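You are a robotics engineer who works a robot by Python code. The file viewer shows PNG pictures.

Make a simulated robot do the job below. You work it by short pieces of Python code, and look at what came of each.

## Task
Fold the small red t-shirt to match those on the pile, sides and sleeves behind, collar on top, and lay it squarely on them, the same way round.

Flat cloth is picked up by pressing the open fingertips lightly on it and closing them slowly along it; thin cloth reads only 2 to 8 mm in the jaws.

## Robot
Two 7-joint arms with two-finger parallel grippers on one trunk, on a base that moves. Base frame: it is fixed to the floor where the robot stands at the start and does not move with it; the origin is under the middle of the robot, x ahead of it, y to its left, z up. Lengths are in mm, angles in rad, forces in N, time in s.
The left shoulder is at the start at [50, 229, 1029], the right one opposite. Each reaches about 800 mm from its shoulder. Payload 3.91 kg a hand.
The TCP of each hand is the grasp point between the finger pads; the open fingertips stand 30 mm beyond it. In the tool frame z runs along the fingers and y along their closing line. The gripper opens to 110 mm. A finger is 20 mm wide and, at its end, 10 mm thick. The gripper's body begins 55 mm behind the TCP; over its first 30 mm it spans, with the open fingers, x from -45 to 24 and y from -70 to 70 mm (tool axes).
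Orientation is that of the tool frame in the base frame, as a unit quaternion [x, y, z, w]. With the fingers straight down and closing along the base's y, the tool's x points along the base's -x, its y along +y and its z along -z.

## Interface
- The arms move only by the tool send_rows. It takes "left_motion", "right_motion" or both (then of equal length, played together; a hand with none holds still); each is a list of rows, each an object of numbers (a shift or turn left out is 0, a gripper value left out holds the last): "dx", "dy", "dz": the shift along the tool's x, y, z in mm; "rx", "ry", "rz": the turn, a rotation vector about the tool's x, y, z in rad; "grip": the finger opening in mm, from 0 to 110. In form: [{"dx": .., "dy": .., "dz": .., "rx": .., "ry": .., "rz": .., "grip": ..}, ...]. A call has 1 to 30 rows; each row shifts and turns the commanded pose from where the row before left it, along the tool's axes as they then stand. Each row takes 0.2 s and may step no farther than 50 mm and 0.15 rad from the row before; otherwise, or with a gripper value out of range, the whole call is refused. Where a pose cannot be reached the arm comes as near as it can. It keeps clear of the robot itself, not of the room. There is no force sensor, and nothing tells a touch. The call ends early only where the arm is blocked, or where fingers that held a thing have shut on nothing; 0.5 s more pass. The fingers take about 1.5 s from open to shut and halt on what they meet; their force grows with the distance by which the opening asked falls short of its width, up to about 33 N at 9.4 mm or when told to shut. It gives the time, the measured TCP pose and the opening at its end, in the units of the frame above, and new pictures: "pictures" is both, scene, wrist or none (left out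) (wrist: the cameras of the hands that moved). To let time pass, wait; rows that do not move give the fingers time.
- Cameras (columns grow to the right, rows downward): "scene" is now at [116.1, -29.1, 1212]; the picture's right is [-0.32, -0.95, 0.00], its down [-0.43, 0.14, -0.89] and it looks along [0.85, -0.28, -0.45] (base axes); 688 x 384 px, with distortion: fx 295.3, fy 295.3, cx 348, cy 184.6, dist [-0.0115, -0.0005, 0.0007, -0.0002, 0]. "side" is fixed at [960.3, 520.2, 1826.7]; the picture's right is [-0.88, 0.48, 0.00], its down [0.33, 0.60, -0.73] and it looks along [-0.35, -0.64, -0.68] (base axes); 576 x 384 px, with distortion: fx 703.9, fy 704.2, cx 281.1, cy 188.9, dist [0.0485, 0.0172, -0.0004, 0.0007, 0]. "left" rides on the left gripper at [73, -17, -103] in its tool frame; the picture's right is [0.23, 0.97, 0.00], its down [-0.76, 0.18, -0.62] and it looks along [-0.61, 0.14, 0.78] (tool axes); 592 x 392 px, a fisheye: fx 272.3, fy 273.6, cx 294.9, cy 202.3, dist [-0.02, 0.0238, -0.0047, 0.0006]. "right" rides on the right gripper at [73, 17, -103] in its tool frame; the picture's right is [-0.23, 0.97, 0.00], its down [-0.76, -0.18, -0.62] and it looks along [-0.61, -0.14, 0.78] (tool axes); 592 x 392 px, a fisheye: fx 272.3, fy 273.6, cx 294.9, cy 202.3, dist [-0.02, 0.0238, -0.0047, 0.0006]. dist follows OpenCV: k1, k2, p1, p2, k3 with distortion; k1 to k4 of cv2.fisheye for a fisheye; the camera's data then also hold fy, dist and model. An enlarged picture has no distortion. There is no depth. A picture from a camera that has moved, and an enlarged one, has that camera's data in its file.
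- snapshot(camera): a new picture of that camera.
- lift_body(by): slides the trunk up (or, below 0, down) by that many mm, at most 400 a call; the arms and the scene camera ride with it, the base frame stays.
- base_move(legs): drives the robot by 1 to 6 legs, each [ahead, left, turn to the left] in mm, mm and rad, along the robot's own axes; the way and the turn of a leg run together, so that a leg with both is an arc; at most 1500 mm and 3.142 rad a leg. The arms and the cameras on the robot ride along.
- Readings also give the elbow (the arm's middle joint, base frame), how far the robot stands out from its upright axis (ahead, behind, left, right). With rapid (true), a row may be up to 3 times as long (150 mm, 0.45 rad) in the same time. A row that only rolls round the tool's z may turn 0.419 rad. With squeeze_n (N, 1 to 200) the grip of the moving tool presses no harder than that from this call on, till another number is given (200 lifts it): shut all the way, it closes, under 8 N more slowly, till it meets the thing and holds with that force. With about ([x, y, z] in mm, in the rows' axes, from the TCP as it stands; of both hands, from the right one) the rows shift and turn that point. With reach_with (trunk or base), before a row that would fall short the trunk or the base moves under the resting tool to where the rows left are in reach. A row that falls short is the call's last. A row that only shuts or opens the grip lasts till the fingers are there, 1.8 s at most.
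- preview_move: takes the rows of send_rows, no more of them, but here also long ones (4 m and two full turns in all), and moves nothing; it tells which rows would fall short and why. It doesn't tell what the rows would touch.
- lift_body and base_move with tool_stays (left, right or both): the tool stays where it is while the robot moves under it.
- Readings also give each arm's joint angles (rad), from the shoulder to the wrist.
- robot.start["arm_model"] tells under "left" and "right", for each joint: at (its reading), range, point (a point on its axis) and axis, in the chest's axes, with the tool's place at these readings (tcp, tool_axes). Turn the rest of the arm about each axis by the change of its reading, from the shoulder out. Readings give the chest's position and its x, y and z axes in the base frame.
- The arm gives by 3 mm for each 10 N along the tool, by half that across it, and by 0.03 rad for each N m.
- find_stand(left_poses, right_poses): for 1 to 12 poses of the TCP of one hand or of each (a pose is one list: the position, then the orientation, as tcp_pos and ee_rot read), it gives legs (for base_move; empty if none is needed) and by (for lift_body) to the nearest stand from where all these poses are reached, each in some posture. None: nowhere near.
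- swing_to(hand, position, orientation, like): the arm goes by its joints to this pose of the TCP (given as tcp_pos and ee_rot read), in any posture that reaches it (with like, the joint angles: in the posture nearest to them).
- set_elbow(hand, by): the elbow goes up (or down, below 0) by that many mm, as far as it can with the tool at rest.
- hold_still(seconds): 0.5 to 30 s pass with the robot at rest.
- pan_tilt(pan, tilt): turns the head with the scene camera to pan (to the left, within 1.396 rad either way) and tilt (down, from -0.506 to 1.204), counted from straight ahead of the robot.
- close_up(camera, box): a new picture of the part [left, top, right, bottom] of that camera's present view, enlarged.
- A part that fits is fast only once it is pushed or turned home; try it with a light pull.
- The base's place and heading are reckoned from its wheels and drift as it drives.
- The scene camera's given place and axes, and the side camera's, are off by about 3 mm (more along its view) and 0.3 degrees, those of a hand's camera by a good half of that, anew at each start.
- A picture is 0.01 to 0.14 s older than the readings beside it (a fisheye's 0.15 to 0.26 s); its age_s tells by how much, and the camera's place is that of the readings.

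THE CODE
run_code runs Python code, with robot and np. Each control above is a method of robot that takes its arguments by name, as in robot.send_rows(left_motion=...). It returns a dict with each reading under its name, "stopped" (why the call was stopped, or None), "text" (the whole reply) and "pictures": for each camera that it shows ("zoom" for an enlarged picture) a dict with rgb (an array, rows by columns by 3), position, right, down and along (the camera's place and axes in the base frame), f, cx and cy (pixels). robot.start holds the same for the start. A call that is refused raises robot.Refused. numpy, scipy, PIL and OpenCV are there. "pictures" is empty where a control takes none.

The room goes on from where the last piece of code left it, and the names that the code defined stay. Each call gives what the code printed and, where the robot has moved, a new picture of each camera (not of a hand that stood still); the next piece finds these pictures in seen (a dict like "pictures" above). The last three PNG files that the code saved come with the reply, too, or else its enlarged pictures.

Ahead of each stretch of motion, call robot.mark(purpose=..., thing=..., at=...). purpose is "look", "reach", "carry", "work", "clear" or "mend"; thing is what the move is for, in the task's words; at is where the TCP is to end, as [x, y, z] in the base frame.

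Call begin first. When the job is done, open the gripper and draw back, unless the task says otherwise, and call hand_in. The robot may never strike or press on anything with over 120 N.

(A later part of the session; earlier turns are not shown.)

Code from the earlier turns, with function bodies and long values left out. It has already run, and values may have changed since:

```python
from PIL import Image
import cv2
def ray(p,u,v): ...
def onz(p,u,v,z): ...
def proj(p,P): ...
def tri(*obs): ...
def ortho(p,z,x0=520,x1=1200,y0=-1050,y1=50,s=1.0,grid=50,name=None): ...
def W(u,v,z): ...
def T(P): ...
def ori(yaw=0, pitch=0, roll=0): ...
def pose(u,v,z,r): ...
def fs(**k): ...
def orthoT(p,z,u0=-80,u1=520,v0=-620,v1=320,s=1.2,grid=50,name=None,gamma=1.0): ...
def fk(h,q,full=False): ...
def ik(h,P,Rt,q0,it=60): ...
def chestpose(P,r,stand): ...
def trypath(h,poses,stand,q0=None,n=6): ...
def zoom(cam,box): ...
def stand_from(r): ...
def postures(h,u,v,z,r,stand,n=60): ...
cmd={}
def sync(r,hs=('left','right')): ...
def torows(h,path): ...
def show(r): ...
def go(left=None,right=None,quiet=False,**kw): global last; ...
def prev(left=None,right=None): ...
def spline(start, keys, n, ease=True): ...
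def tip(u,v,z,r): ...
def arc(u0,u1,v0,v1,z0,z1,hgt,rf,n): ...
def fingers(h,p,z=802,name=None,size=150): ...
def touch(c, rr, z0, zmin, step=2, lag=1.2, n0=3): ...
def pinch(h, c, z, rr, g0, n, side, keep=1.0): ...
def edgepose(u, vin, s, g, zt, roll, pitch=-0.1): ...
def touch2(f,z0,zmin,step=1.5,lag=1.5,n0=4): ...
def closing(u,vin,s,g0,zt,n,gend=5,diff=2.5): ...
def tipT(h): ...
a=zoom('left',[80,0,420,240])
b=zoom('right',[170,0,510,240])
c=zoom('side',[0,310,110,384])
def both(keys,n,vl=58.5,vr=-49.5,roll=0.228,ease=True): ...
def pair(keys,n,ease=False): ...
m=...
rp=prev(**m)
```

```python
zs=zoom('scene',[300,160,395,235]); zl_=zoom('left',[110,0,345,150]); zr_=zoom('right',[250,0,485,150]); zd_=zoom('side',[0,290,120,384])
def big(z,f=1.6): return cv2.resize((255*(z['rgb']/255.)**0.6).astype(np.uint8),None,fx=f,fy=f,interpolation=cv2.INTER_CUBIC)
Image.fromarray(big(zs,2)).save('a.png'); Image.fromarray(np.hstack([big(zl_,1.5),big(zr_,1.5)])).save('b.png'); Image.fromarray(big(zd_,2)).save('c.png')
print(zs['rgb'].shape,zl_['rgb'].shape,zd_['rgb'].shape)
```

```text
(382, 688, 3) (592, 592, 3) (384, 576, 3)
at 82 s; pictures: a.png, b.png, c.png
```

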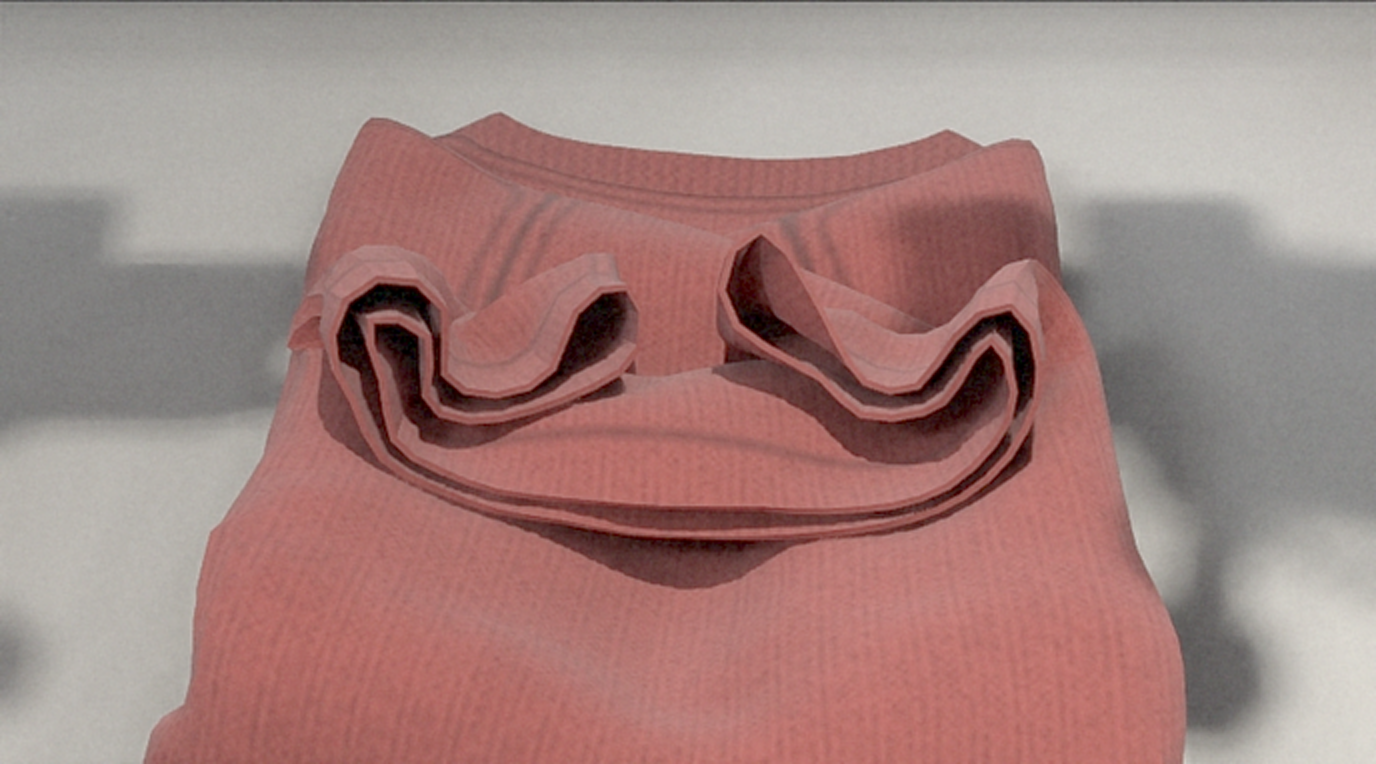

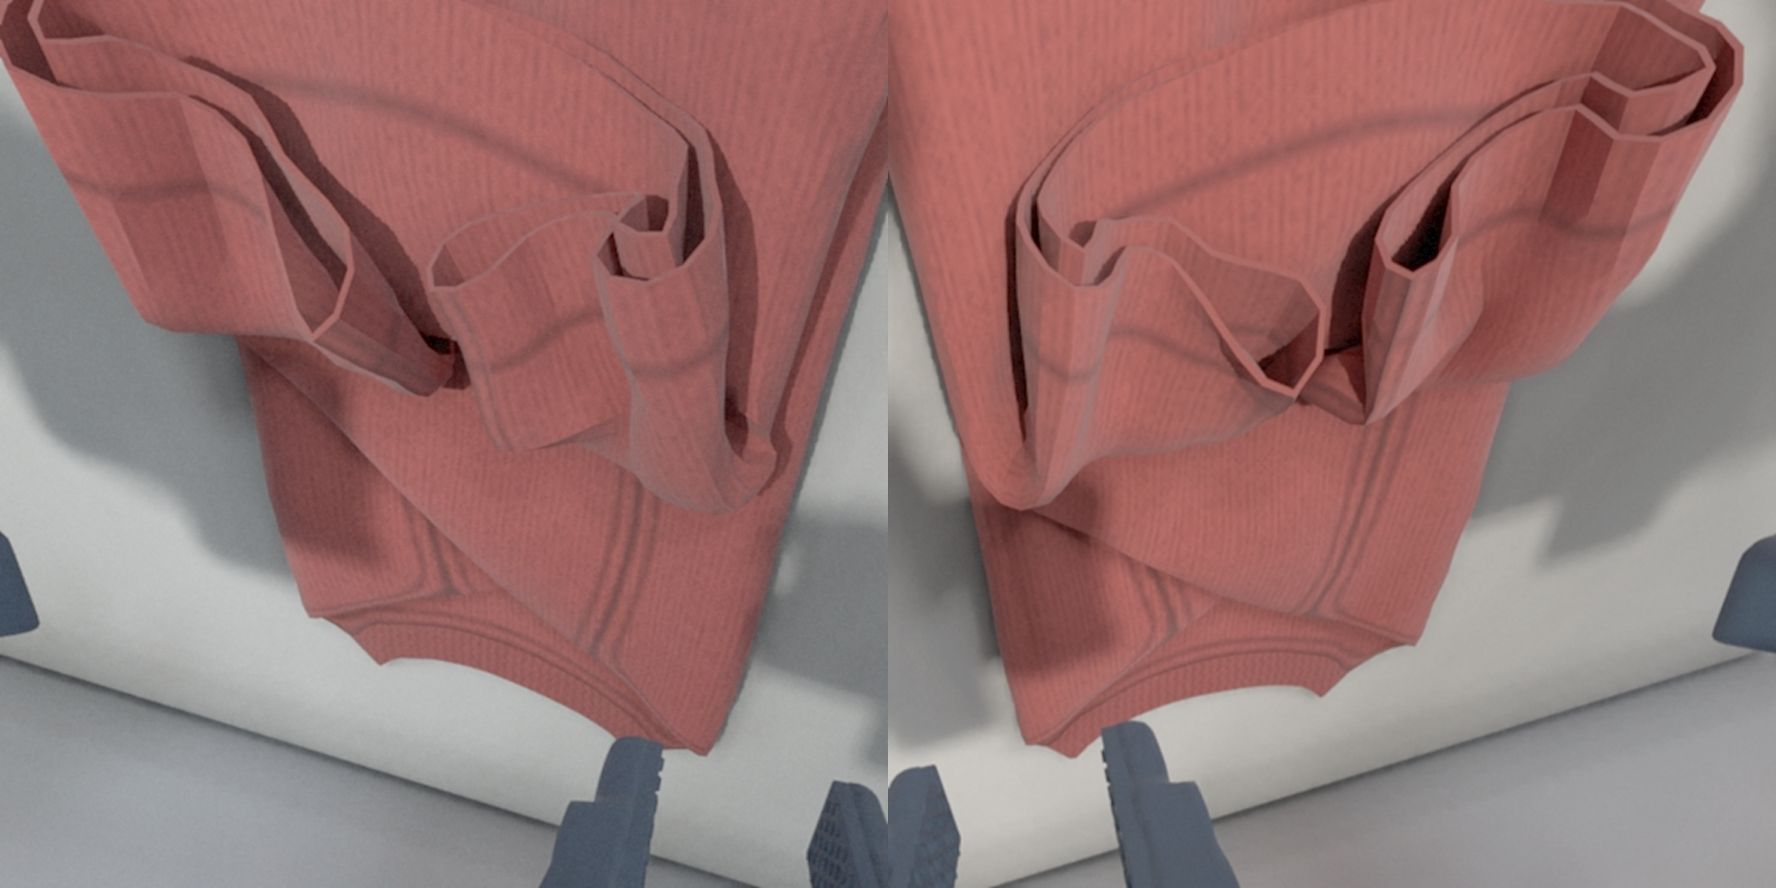

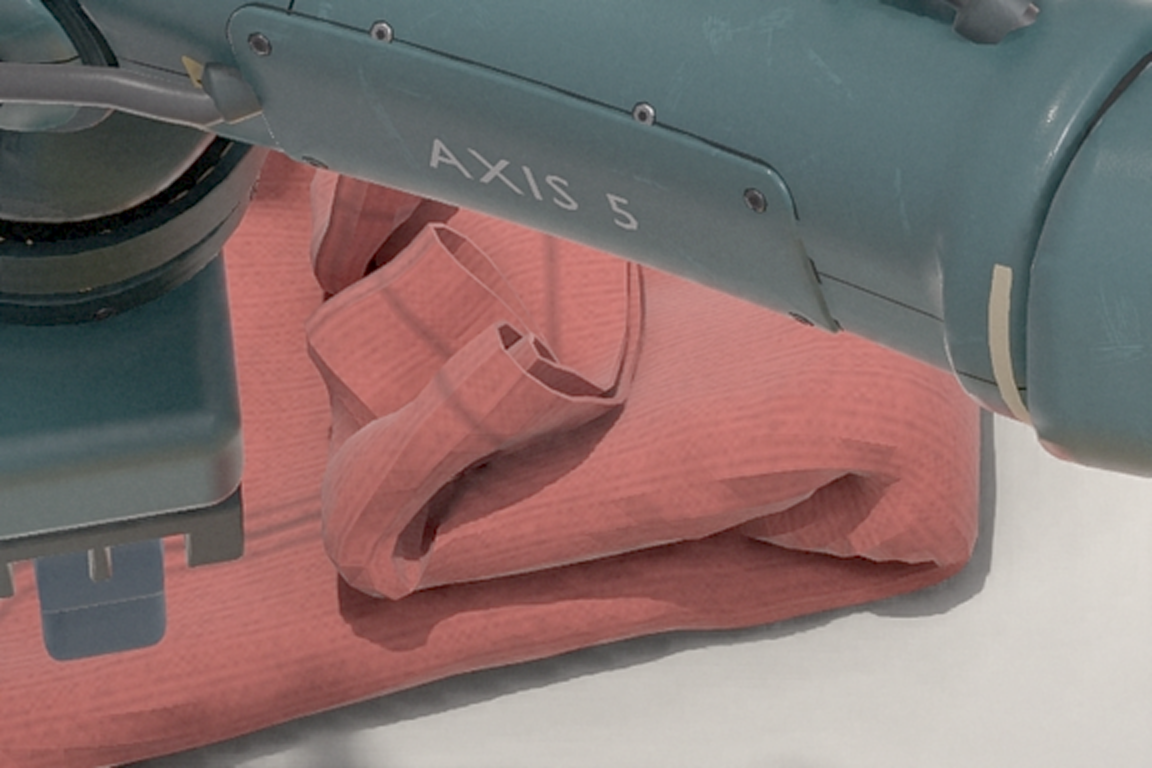

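```python
def t3(*o):
    X,e=tri(*o); return T(X),e
print('L ridge end',t3((zs,385/2,283/2),(zl_,640/1.5,282/1.5),(zr_,770/1.5,140/1.5),(zd_,250,163)))
print('L ridge end own',t3((zs,385/2,283/2),(zl_,640/1.5,282/1.5)))
print('R ridge end',t3((zs,1010/2,312/2),(zr_,190/1.5,287/1.5),(zl_,10/1.5,50/1.5)))
print('R ridge end own',t3((zs,1010/2,312/2),(zr_,190/1.5,287/1.5)))
print('L wall foot',t3((zs,385/2,462/2),(zl_,695/1.5,120/1.5),(zd_,310,200)))
print('L flap end',t3((zs,615/2,288/2),(zl_,438/1.5,288/1.5),(zr_,525/1.5,272/1.5),(zd_,217,113)))
print('R flap end',t3((zs,760/2,237/2),(zl_,313/1.5,340/1.5),(zr_,408/1.5,390/1.5)))
print('L kink',t3((zl_,720/1.5,505/1.5),(zd_,170,275)))
print('collar L',t3((zs,250,57),(zr_,436/1.5,695/1.5)),'collar R',t3((zs,474,65),(zl_,381/1.5,663/1.5),(zr_,187/1.5,757/1.5)))
from scipy.optimize import minimize
def elastica(th,hand,ang,L=427,c=28,x0=456,gap=10):
    # chain from the collar tip (pinned, heading -u) to the grip
    n=len(th); ds=L/n; B=c**3
    def pts(t): return x0+np.r_[0,np.cumsum(ds*np.cos(t))],np.r_[0,np.cumsum(ds*np.sin(t))]
    def E(t):
        x,z=pts(t); d=np.diff(np.r_[np.pi,t,ang])
        fl=np.where(np.r_[0,np.cos(t)]>0.3,gap,0); pen=np.maximum(fl-z,0)
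        e=B/2/ds*(d@d)+ds*z.sum()+20*(pen@pen)+30*((x[-1]-hand[0])**2+(z[-1]-hand[1])**2)
        gz=ds-40*pen; gx=np.zeros(n+1); gx[-1]=60*(x[-1]-hand[0]); gz[-1]+=60*(z[-1]-hand[1])
        Gx=np.cumsum(gx[::-1])[::-1][1:]; Gz=np.cumsum(gz[::-1])[::-1][1:]
        return e,B/ds*(d[:-1]-d[1:])+ds*(-Gx*np.sin(t)+Gz*np.cos(t))
    t=minimize(E,th,jac=True,method='L-BFGS-B',options=dict(maxiter=5000)).x; x,z=pts(t)
    return t,x,z,-60*(x[-1]-hand[0])/447
th=np.r_[np.full(28,np.pi),np.linspace(np.pi,0.3,6),np.full(26,0.3)]
for hand in [(340,120),(350,150),(365,150),(380,130),(400,100),(415,70),(424,50),(430,50)]:
    th,x,z,Hn=elastica(th,hand,np.pi/2-0.2); print(hand,'fold at %.0f'%x.min(),'pull/weight %.2f'%Hn)
```

```text
L ridge end (array([312. ,  51.9, 866.7]), [2.1, 7.6, 5.2, 7.1])
L ridge end own (array([312.3,  56.3, 866.4]), [3.5, 3.5])
R ridge end (array([307.1, -57.2, 862.3]), [2.8, 0.9, 2.7])
R ridge end own (array([306.3, -58.4, 866. ]), [0.6, 0.6])
L wall foot (array([293.8,  55.4, 843.6]), [2.5, 5.3, 4.1])
L flap end (array([322.5,  11.8, 857.6]), [1.4, 5.1, 3.6, 5.3])
R flap end (array([335.1, -12.9, 858.8]), [2.5, 2.1, 2.3])
L kink (array([349.7,  75.6, 850.8]), [3.2, 3.2])
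collar L (array([457.3,  41.2, 803.6]), [1.4, 1.4]) collar R (array([459.8, -60.6, 794.8]), [3.2, 1.9, 2.4])
(340, 120) fold at 233 pull/weight 0.00
(350, 150) fold at 238 pull/weight 0.03
(365, 150) fold at 254 pull/weight 0.02
(380, 130) fold at 259 pull/weight 0.01
(400, 100) fold at 253 pull/weight 0.01
(415, 70) fold at 247 pull/weight 0.01
(424, 50) fold at 245 pull/weight 0.01
(430, 50) fold at 247 pull/weight 0.01
at 82 s; pictures: none, as the robot has not moved
```

```python
robot.mark(purpose='mend',thing='curled hem of the small red t-shirt',at=list(W(300,58,870)))
gl=ori(0,0.85,-0.15); gr=ori(0,0.85,0.15)
pL=spline(cmd['left'],[(0.65,tip(300,64,893,ori(0,0.7,-0.16)),ori(0,0.7,-0.16),38),(1,tip(303,59,870,gl),gl,38)],10)
pR=spline(cmd['right'],[(0.65,tip(294,-64,892,ori(0,0.7,0.16)),ori(0,0.7,0.16),38),(1,tip(297,-59,869,gr),gr,38)],10)
def lay(sl,sr,keys,n):
    kl=[(t,tip(u+2,59-0.075*(u-323),z,ori(0,p,-0.17)),ori(0,p,-0.17),None) for t,u,z,p in keys]
    kr=[(t,tip(u-4,-59-0.075*(u-323),z-1,ori(0,p,0.17)),ori(0,p,0.17),None) for t,u,z,p in keys]
    return spline(sl,kl,n),spline(sr,kr,n)
LK=[(0.3,318,900,0.35),(0.6,340,945,-0.15),(0.8,372,935,-0.08),(1,396,903,0.03)]
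a_,b_=lay(pL[-1],pR[-1],LK,18)
rp=prev(left=pL+a_,right=pR+b_)
if 'every row' in rp['text']:
    r=go(left=pL,right=pR,pictures='both')
    a=zoom('left',[180,60,420,240]); b=zoom('right',[180,50,420,230])
    Image.fromarray(np.hstack([big(a,1.3),big(b,1.3)])).save('a.png'); Image.fromarray(big(zoom('scene',[280,150,415,250]),1.6)).save('b.png')
```

```text
every row is in reach
left at [281.   62.4 890.2] off [ 0.3 -1.1  0.6] rot err 0.007 open 37.8 q [ 2.07  0.46 -2.17  2.07  0.81 -0.99  1.91] elb [  80.  351. 1155.]
right at [276.2 -63.1 888.1] off [ 1.5  0.4 -0.5] rot err 0.006 open 37.1 q [ 1.86  0.55 -1.94  2.09 -2.37  1.14 -1.39] elb [  86. -375. 1100.]
t 84.5 stopped None chest [-2.2750e+02  4.0000e-01  1.0291e+03]
at 85 s; pictures: scene, right, left, side, a.png, b.png
```

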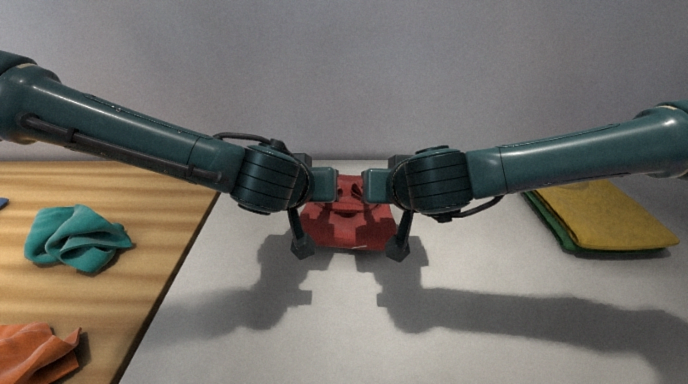

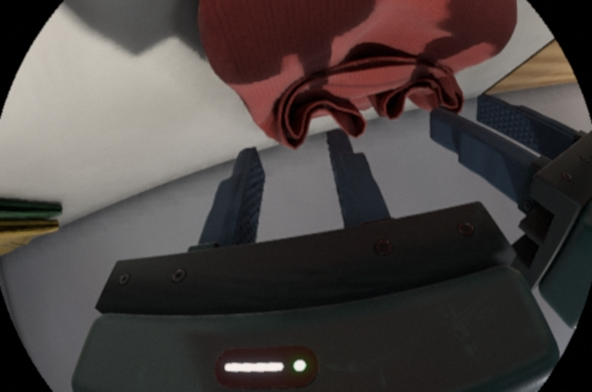

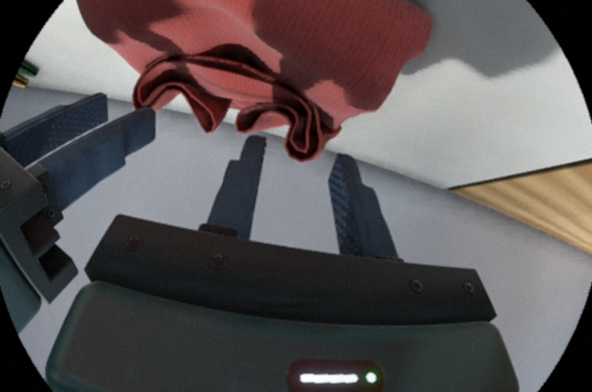

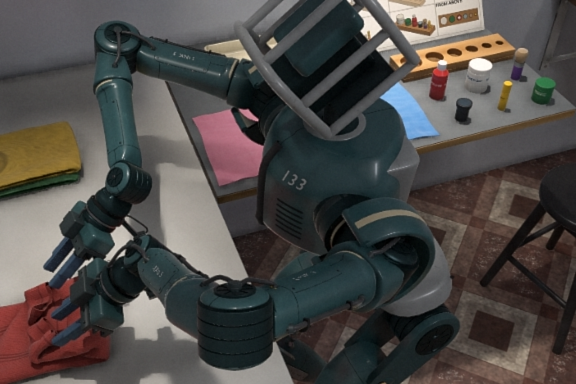

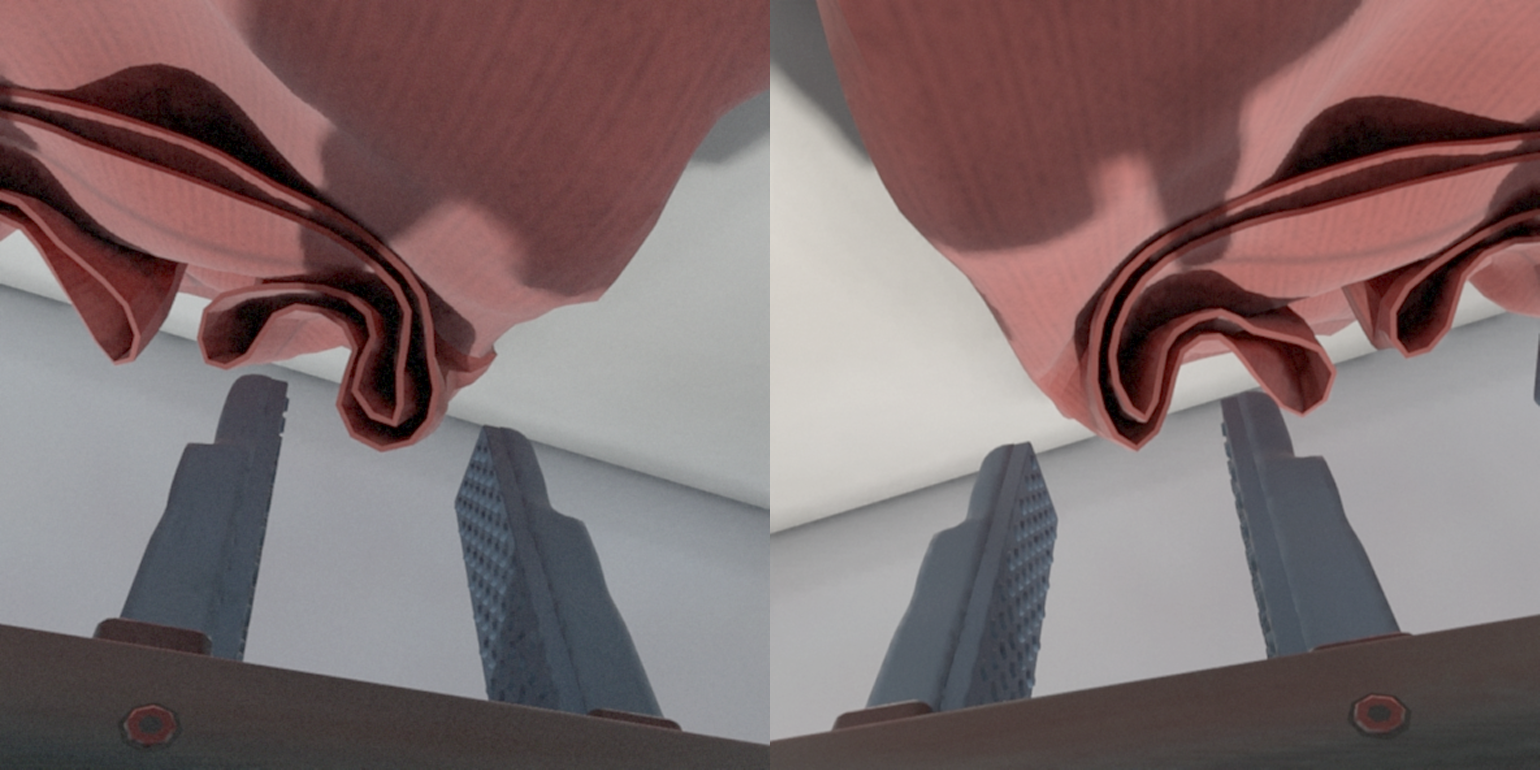

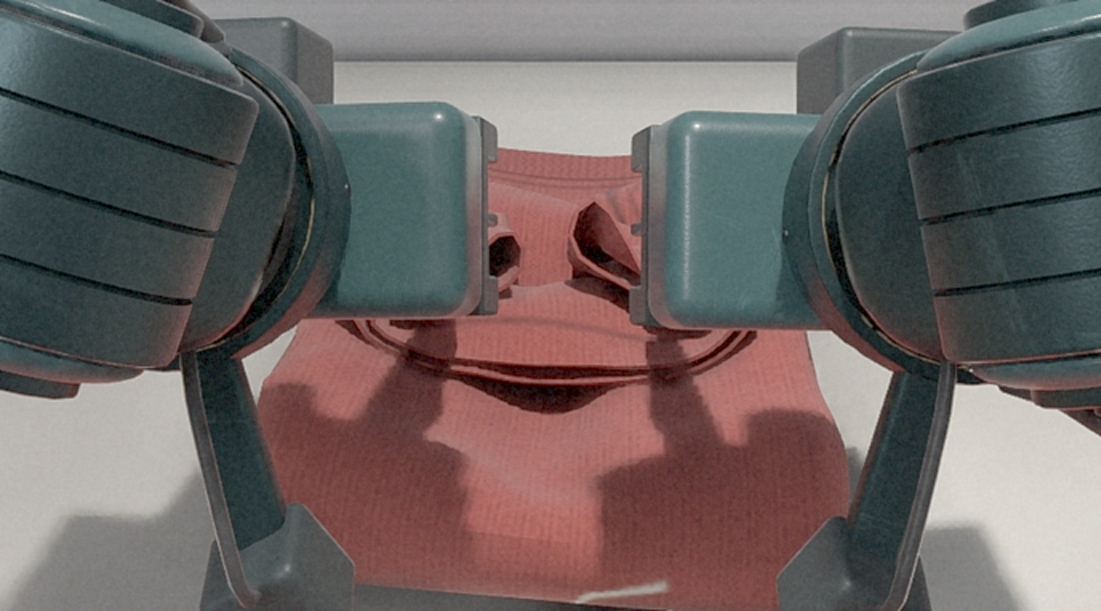

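```python
pL=spline(cmd['left'],[(1,tip(323,60,850,gl),gl,34)],4); pR=spline(cmd['right'],[(1,tip(317,-59,848,gr),gr,34)],4)
for g in (26,18,10,0,0):
    pL.append((pL[-1][0],gl,g)); pR.append((pR[-1][0],gr,g))
r=go(left=pL,right=pR,pictures='wrist')
a=zoom('left',[180,60,420,240]); b=zoom('right',[180,50,420,230])
Image.fromarray(np.hstack([big(a,1.3),big(b,1.3)])).save('a.png')
```

```text
left at [301.4  63.7 869.7] off [ 0.7 -0.8  0.1] rot err 0.004 open 3.8 q [ 2.    0.44 -2.18  1.99  0.77 -0.95  1.9 ] elb [  90.  346. 1139.]
right at [295.5 -62.7 866.9] off [ 0.8  0.8 -0.7] rot err 0.004 open 3.6 q [ 1.81  0.53 -1.96  2.01 -2.42  1.09 -1.4 ] elb [  93. -370. 1086.]
t 88.2 stopped None chest [-2.2750e+02  4.0000e-01  1.0291e+03]
at 89 s; pictures: scene, right, left, side, a.png
```

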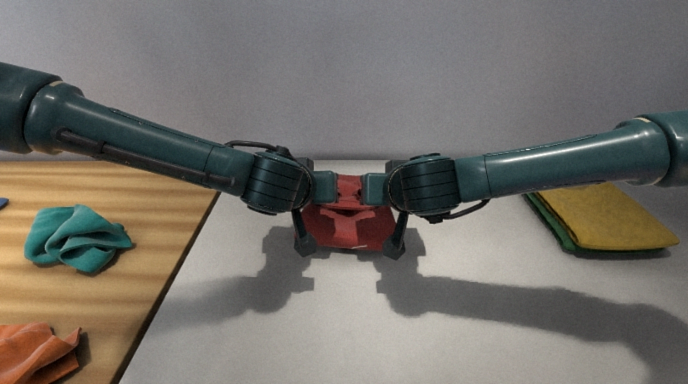

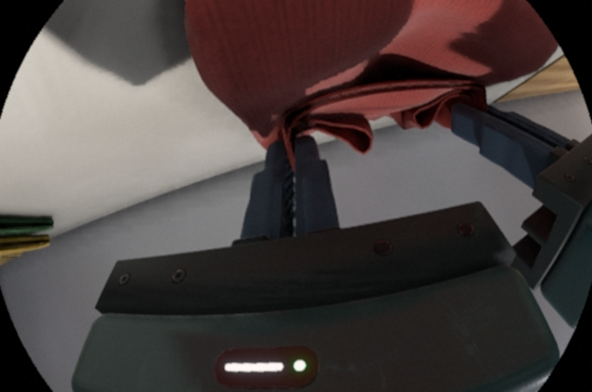

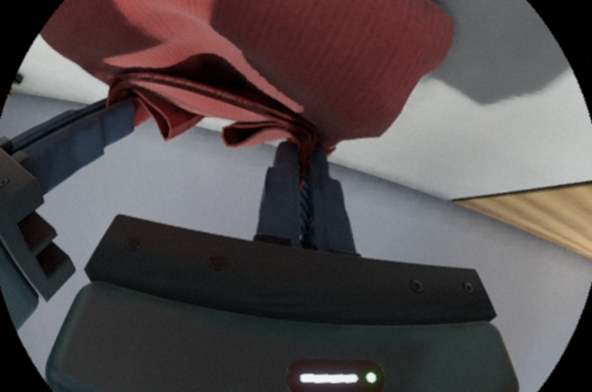

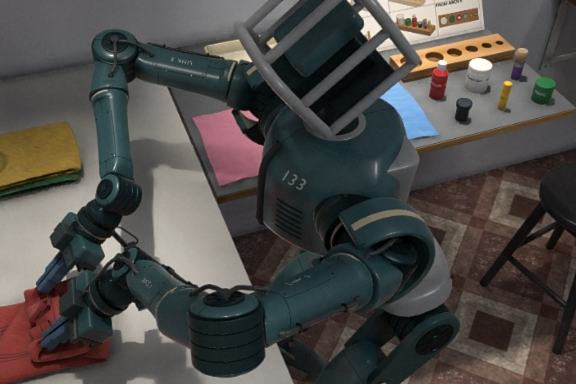

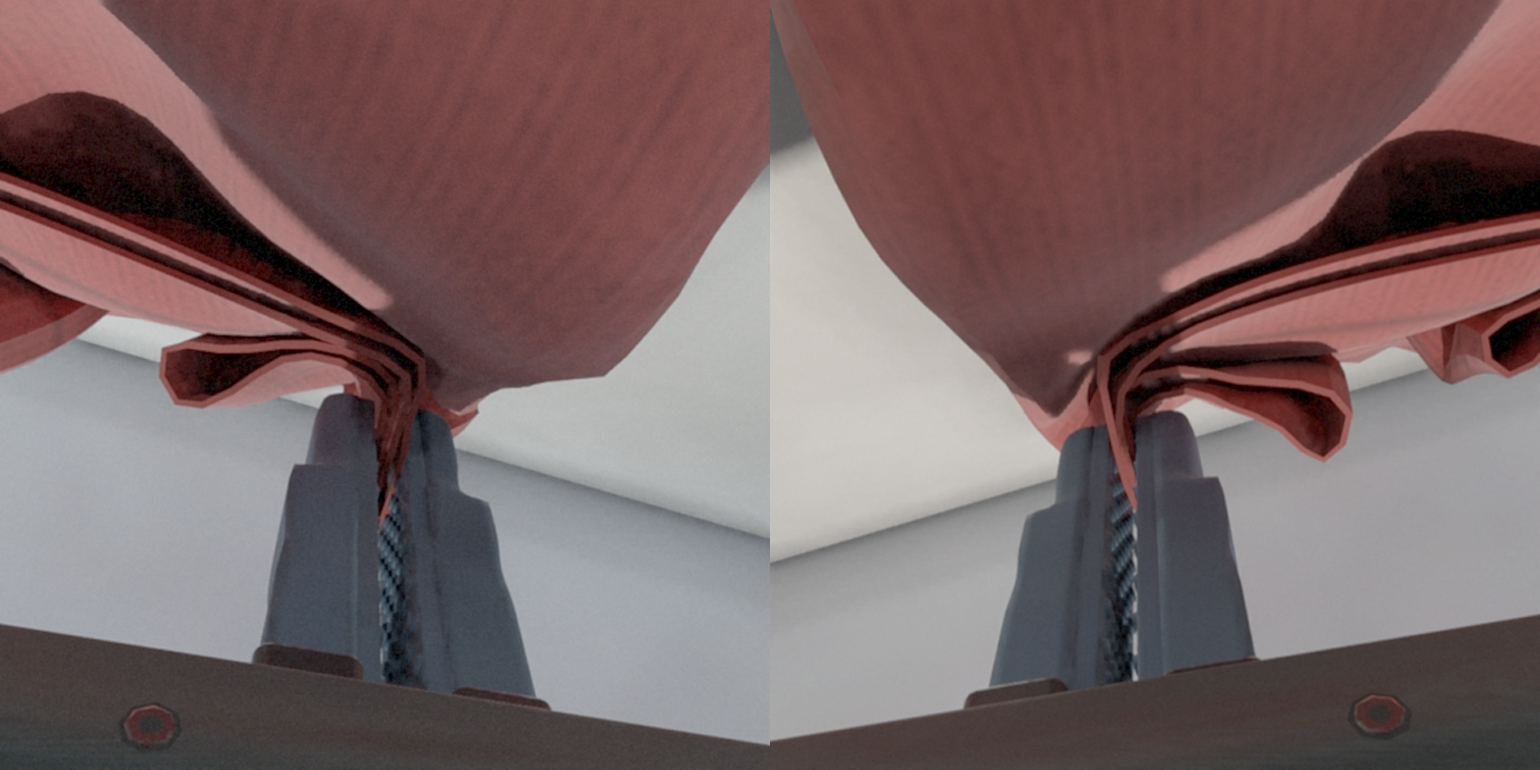

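```python
robot.mark(purpose='mend',thing='curled hem of the small red t-shirt',at=list(W(398,58,930)))
def lay(sl,sr,keys,n,ease=True):
    kl=[(t,tip(u+2,w-0.075*(u-323),z,ori(y,p,-0.17)),ori(y,p,-0.17),g) for t,u,z,p,y,w,g in keys]
    kr=[(t,tip(u-4,-w+1-0.075*(u-323),z-1,ori(-y,p,0.17)),ori(-y,p,0.17),g) for t,u,z,p,y,w,g in keys]
    return dict(left=spline(sl,kl,n,ease),right=spline(sr,kr,n,ease))
m=lay(cmd['left'],cmd['right'],[(0.3,318,900,0.35,0.1,61,None),(0.6,338,945,-0.15,0.28,64,None),(0.8,370,935,-0.08,0.3,65,None),(1,392,908,0.03,0.3,65,None)],20)
rp=prev(**m)
def look():
    z1=zoom('scene',[250,150,450,330]); z2=zoom('side',[0,230,200,384])
    Image.fromarray(np.hstack([orthoT(z1,812,120,500,-150,150,s=2,gamma=0.6),orthoT(z2,812,120,500,-150,150,s=2,gamma=0.6)])).save('a.png')
    Image.fromarray((255*(np.vstack([cv2.resize(z1['rgb'],(1152,643)),cv2.resize(z2['rgb'],(1152,768))])/255.)**0.6).astype(np.uint8)).save('b.png')
if 'every row' in rp['text']:
    r=go(**m,pictures='both'); look()
```

```text
every row is in reach
left at [391.9  64.2 938.2] off [ 0.2 -0.2  0.6] rot err 0.006 open 3.8 q [ 1.89  0.13 -1.95  0.8   2.11 -1.4   0.9 ] elb [ 120.  251. 1119.]
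right at [386.5 -73.  936. ] off [ 0.8  0.8 -0.6] rot err 0.006 open 3.5 q [ 1.8   0.19 -1.73  0.86 -1.25  1.48 -2.19] elb [ 122. -269. 1098.]
t 93.3 stopped None chest [-2.2750e+02  5.0000e-01  1.0296e+03]
at 94 s; pictures: scene, right, left, side, a.png, b.png
```

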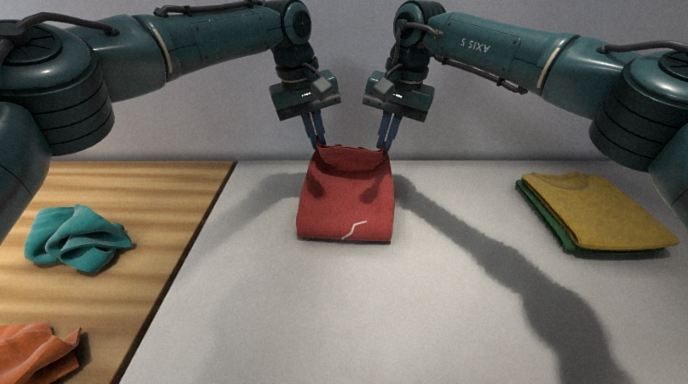

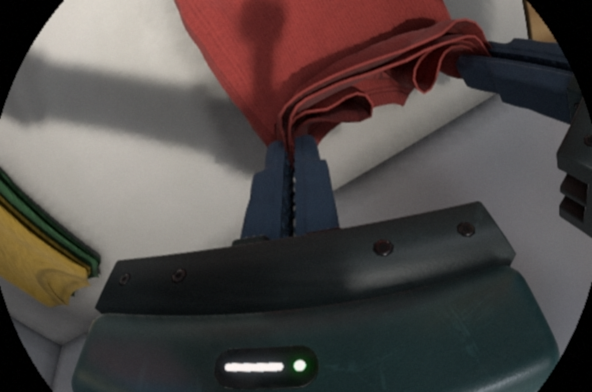

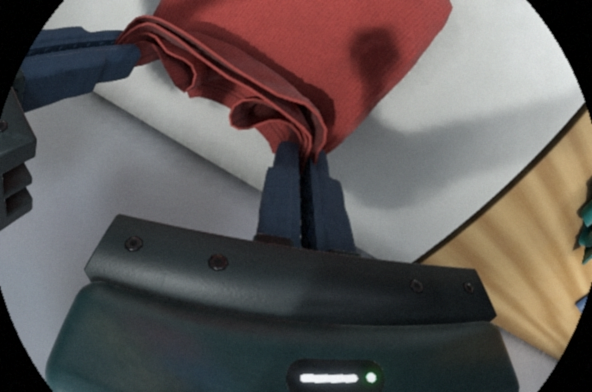

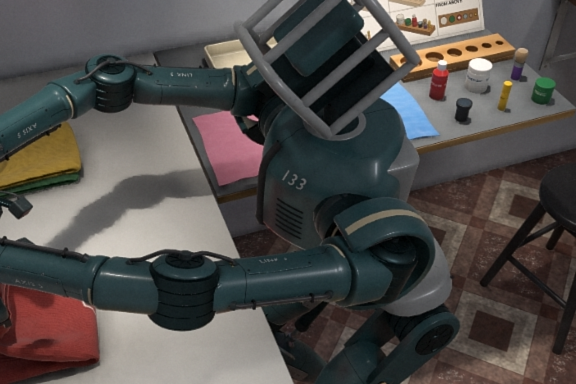

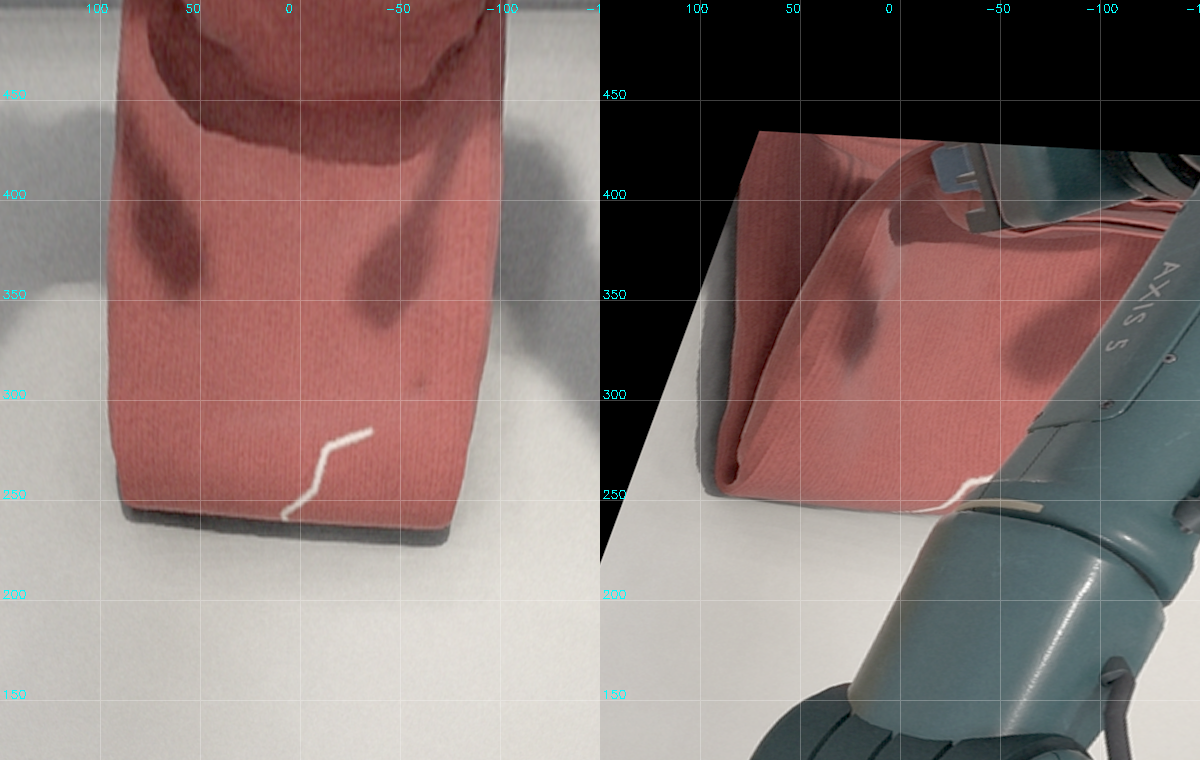

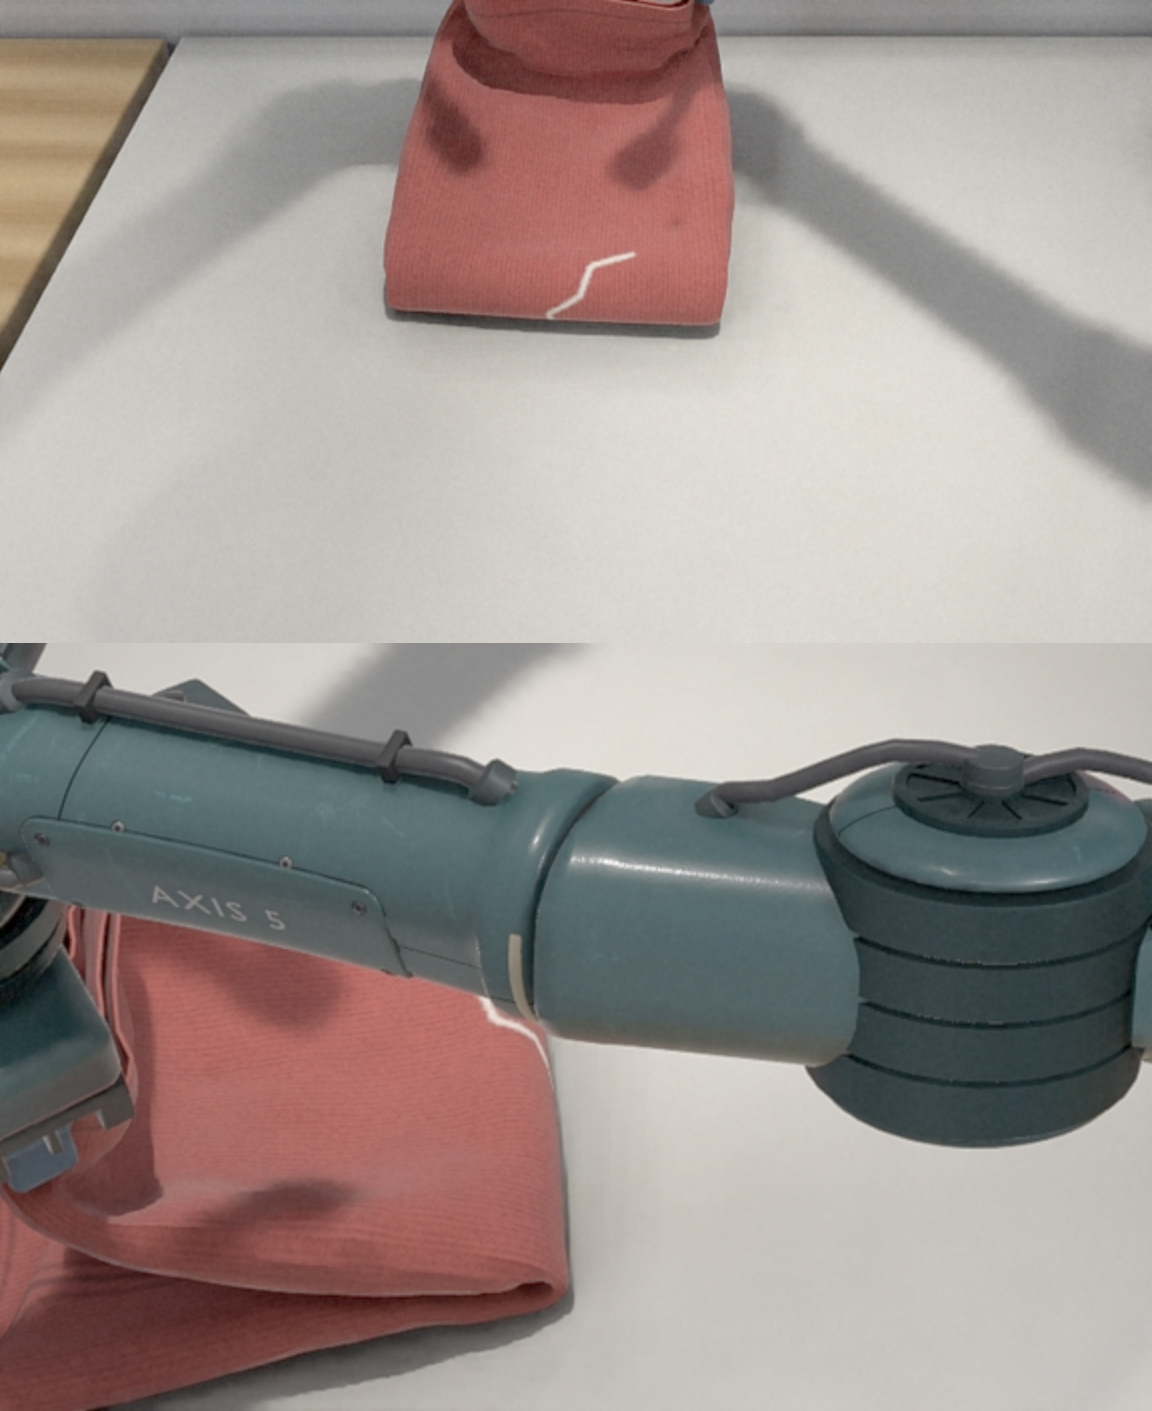

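```python
robot.mark(purpose='clear',thing='hem of the small red t-shirt',at=list(W(385,85,955)))
m=lay(cmd['left'],cmd['right'],[(0.5,398,905,0.07,0.3,67,30),(1,380,925,0.1,0.15,85,50)],8,ease=False)
rp=prev(**m)
if 'every row' in rp['text']:
    r=go(**m,pictures='both'); look()
```

```text
every row is in reach
left at [378.7  84.4 954.5] off [ 0.4 -0.9  0.1] rot err 0.005 open 49.8 q [ 1.94  0.25 -1.93  0.99  2.06 -1.37  0.82] elb [ 110.  287. 1135.]
right at [373.3 -92.2 952.5] off [ 1.   0.7 -0.9] rot err 0.006 open 50.3 q [ 1.85  0.31 -1.71  1.04 -1.28  1.46 -2.28] elb [ 113. -304. 1109.]
t 95.8 stopped None chest [-2.2730e+02  4.0000e-01  1.0296e+03]
at 96 s; pictures: scene, right, left, side, a.png, b.png
```

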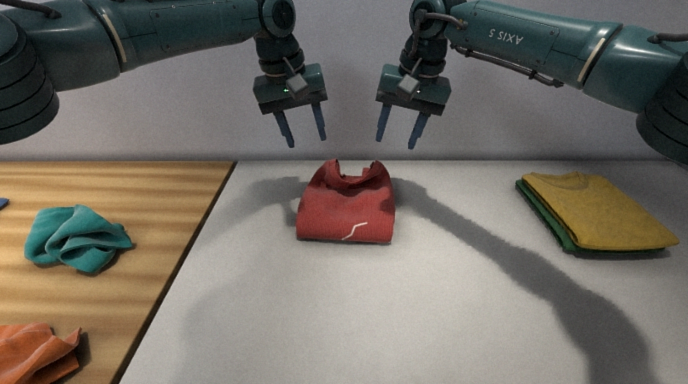

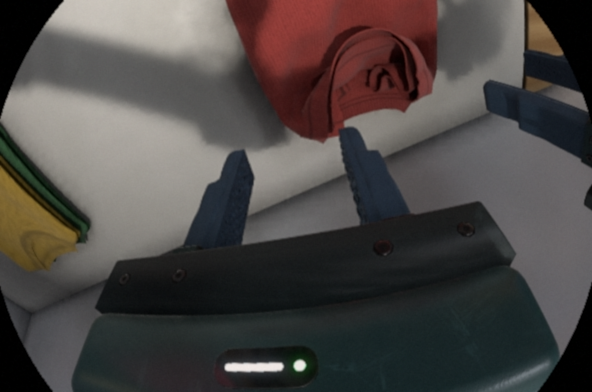

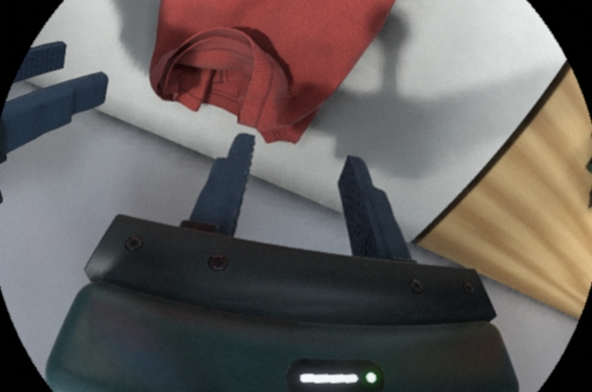

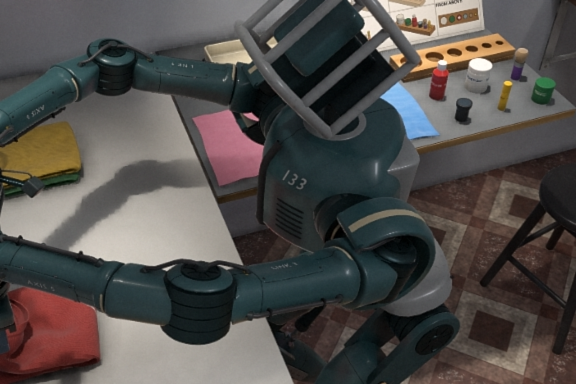

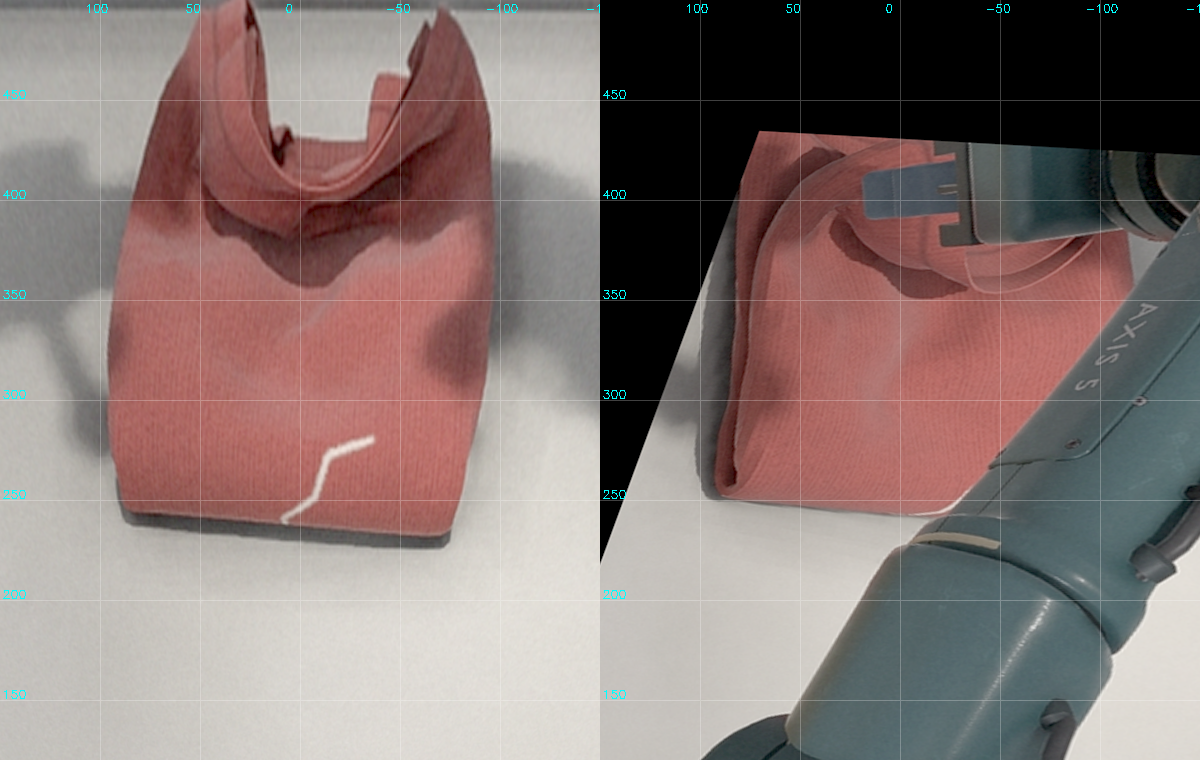

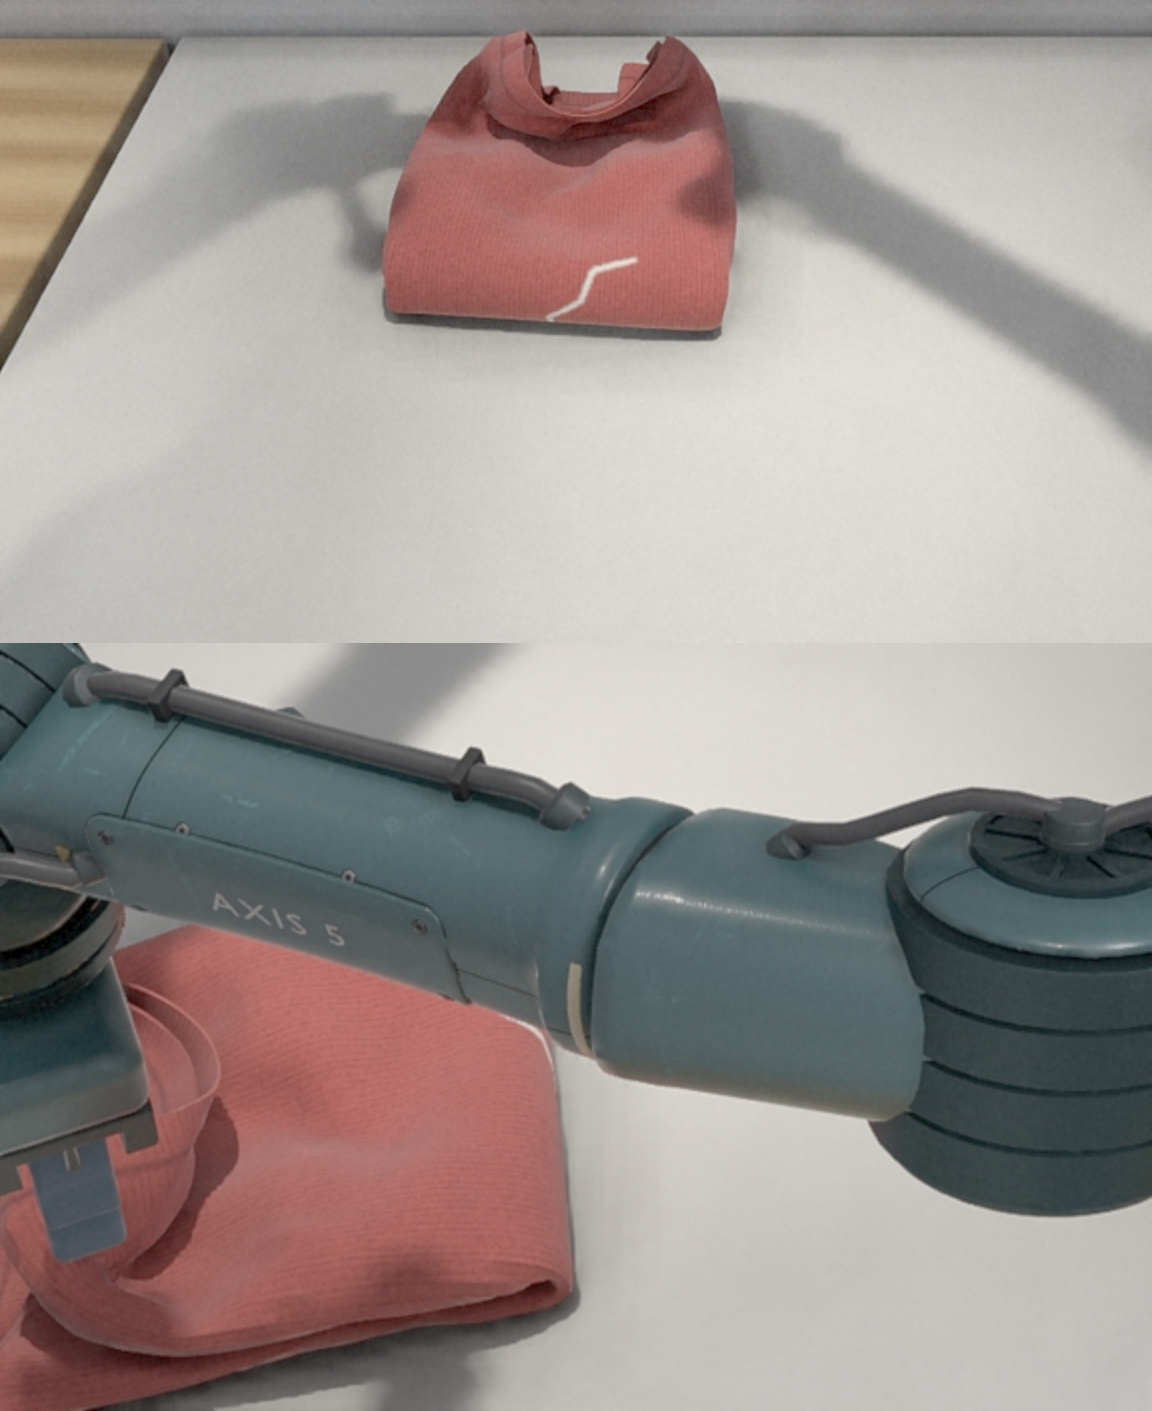

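```python
zs=zoom('scene',[290,150,405,250]); zl_=zoom('left',[130,0,345,160]); zr_=zoom('right',[260,0,470,160]); zd_=zoom('side',[0,270,120,384])
Image.fromarray(big(zs,2)).save('a.png'); Image.fromarray(np.hstack([big(zl_,1.5),big(zr_,1.5)])).save('b.png'); Image.fromarray(big(zd_,2)).save('c.png')
```

```text
at 96 s; pictures: a.png, b.png, c.png
```

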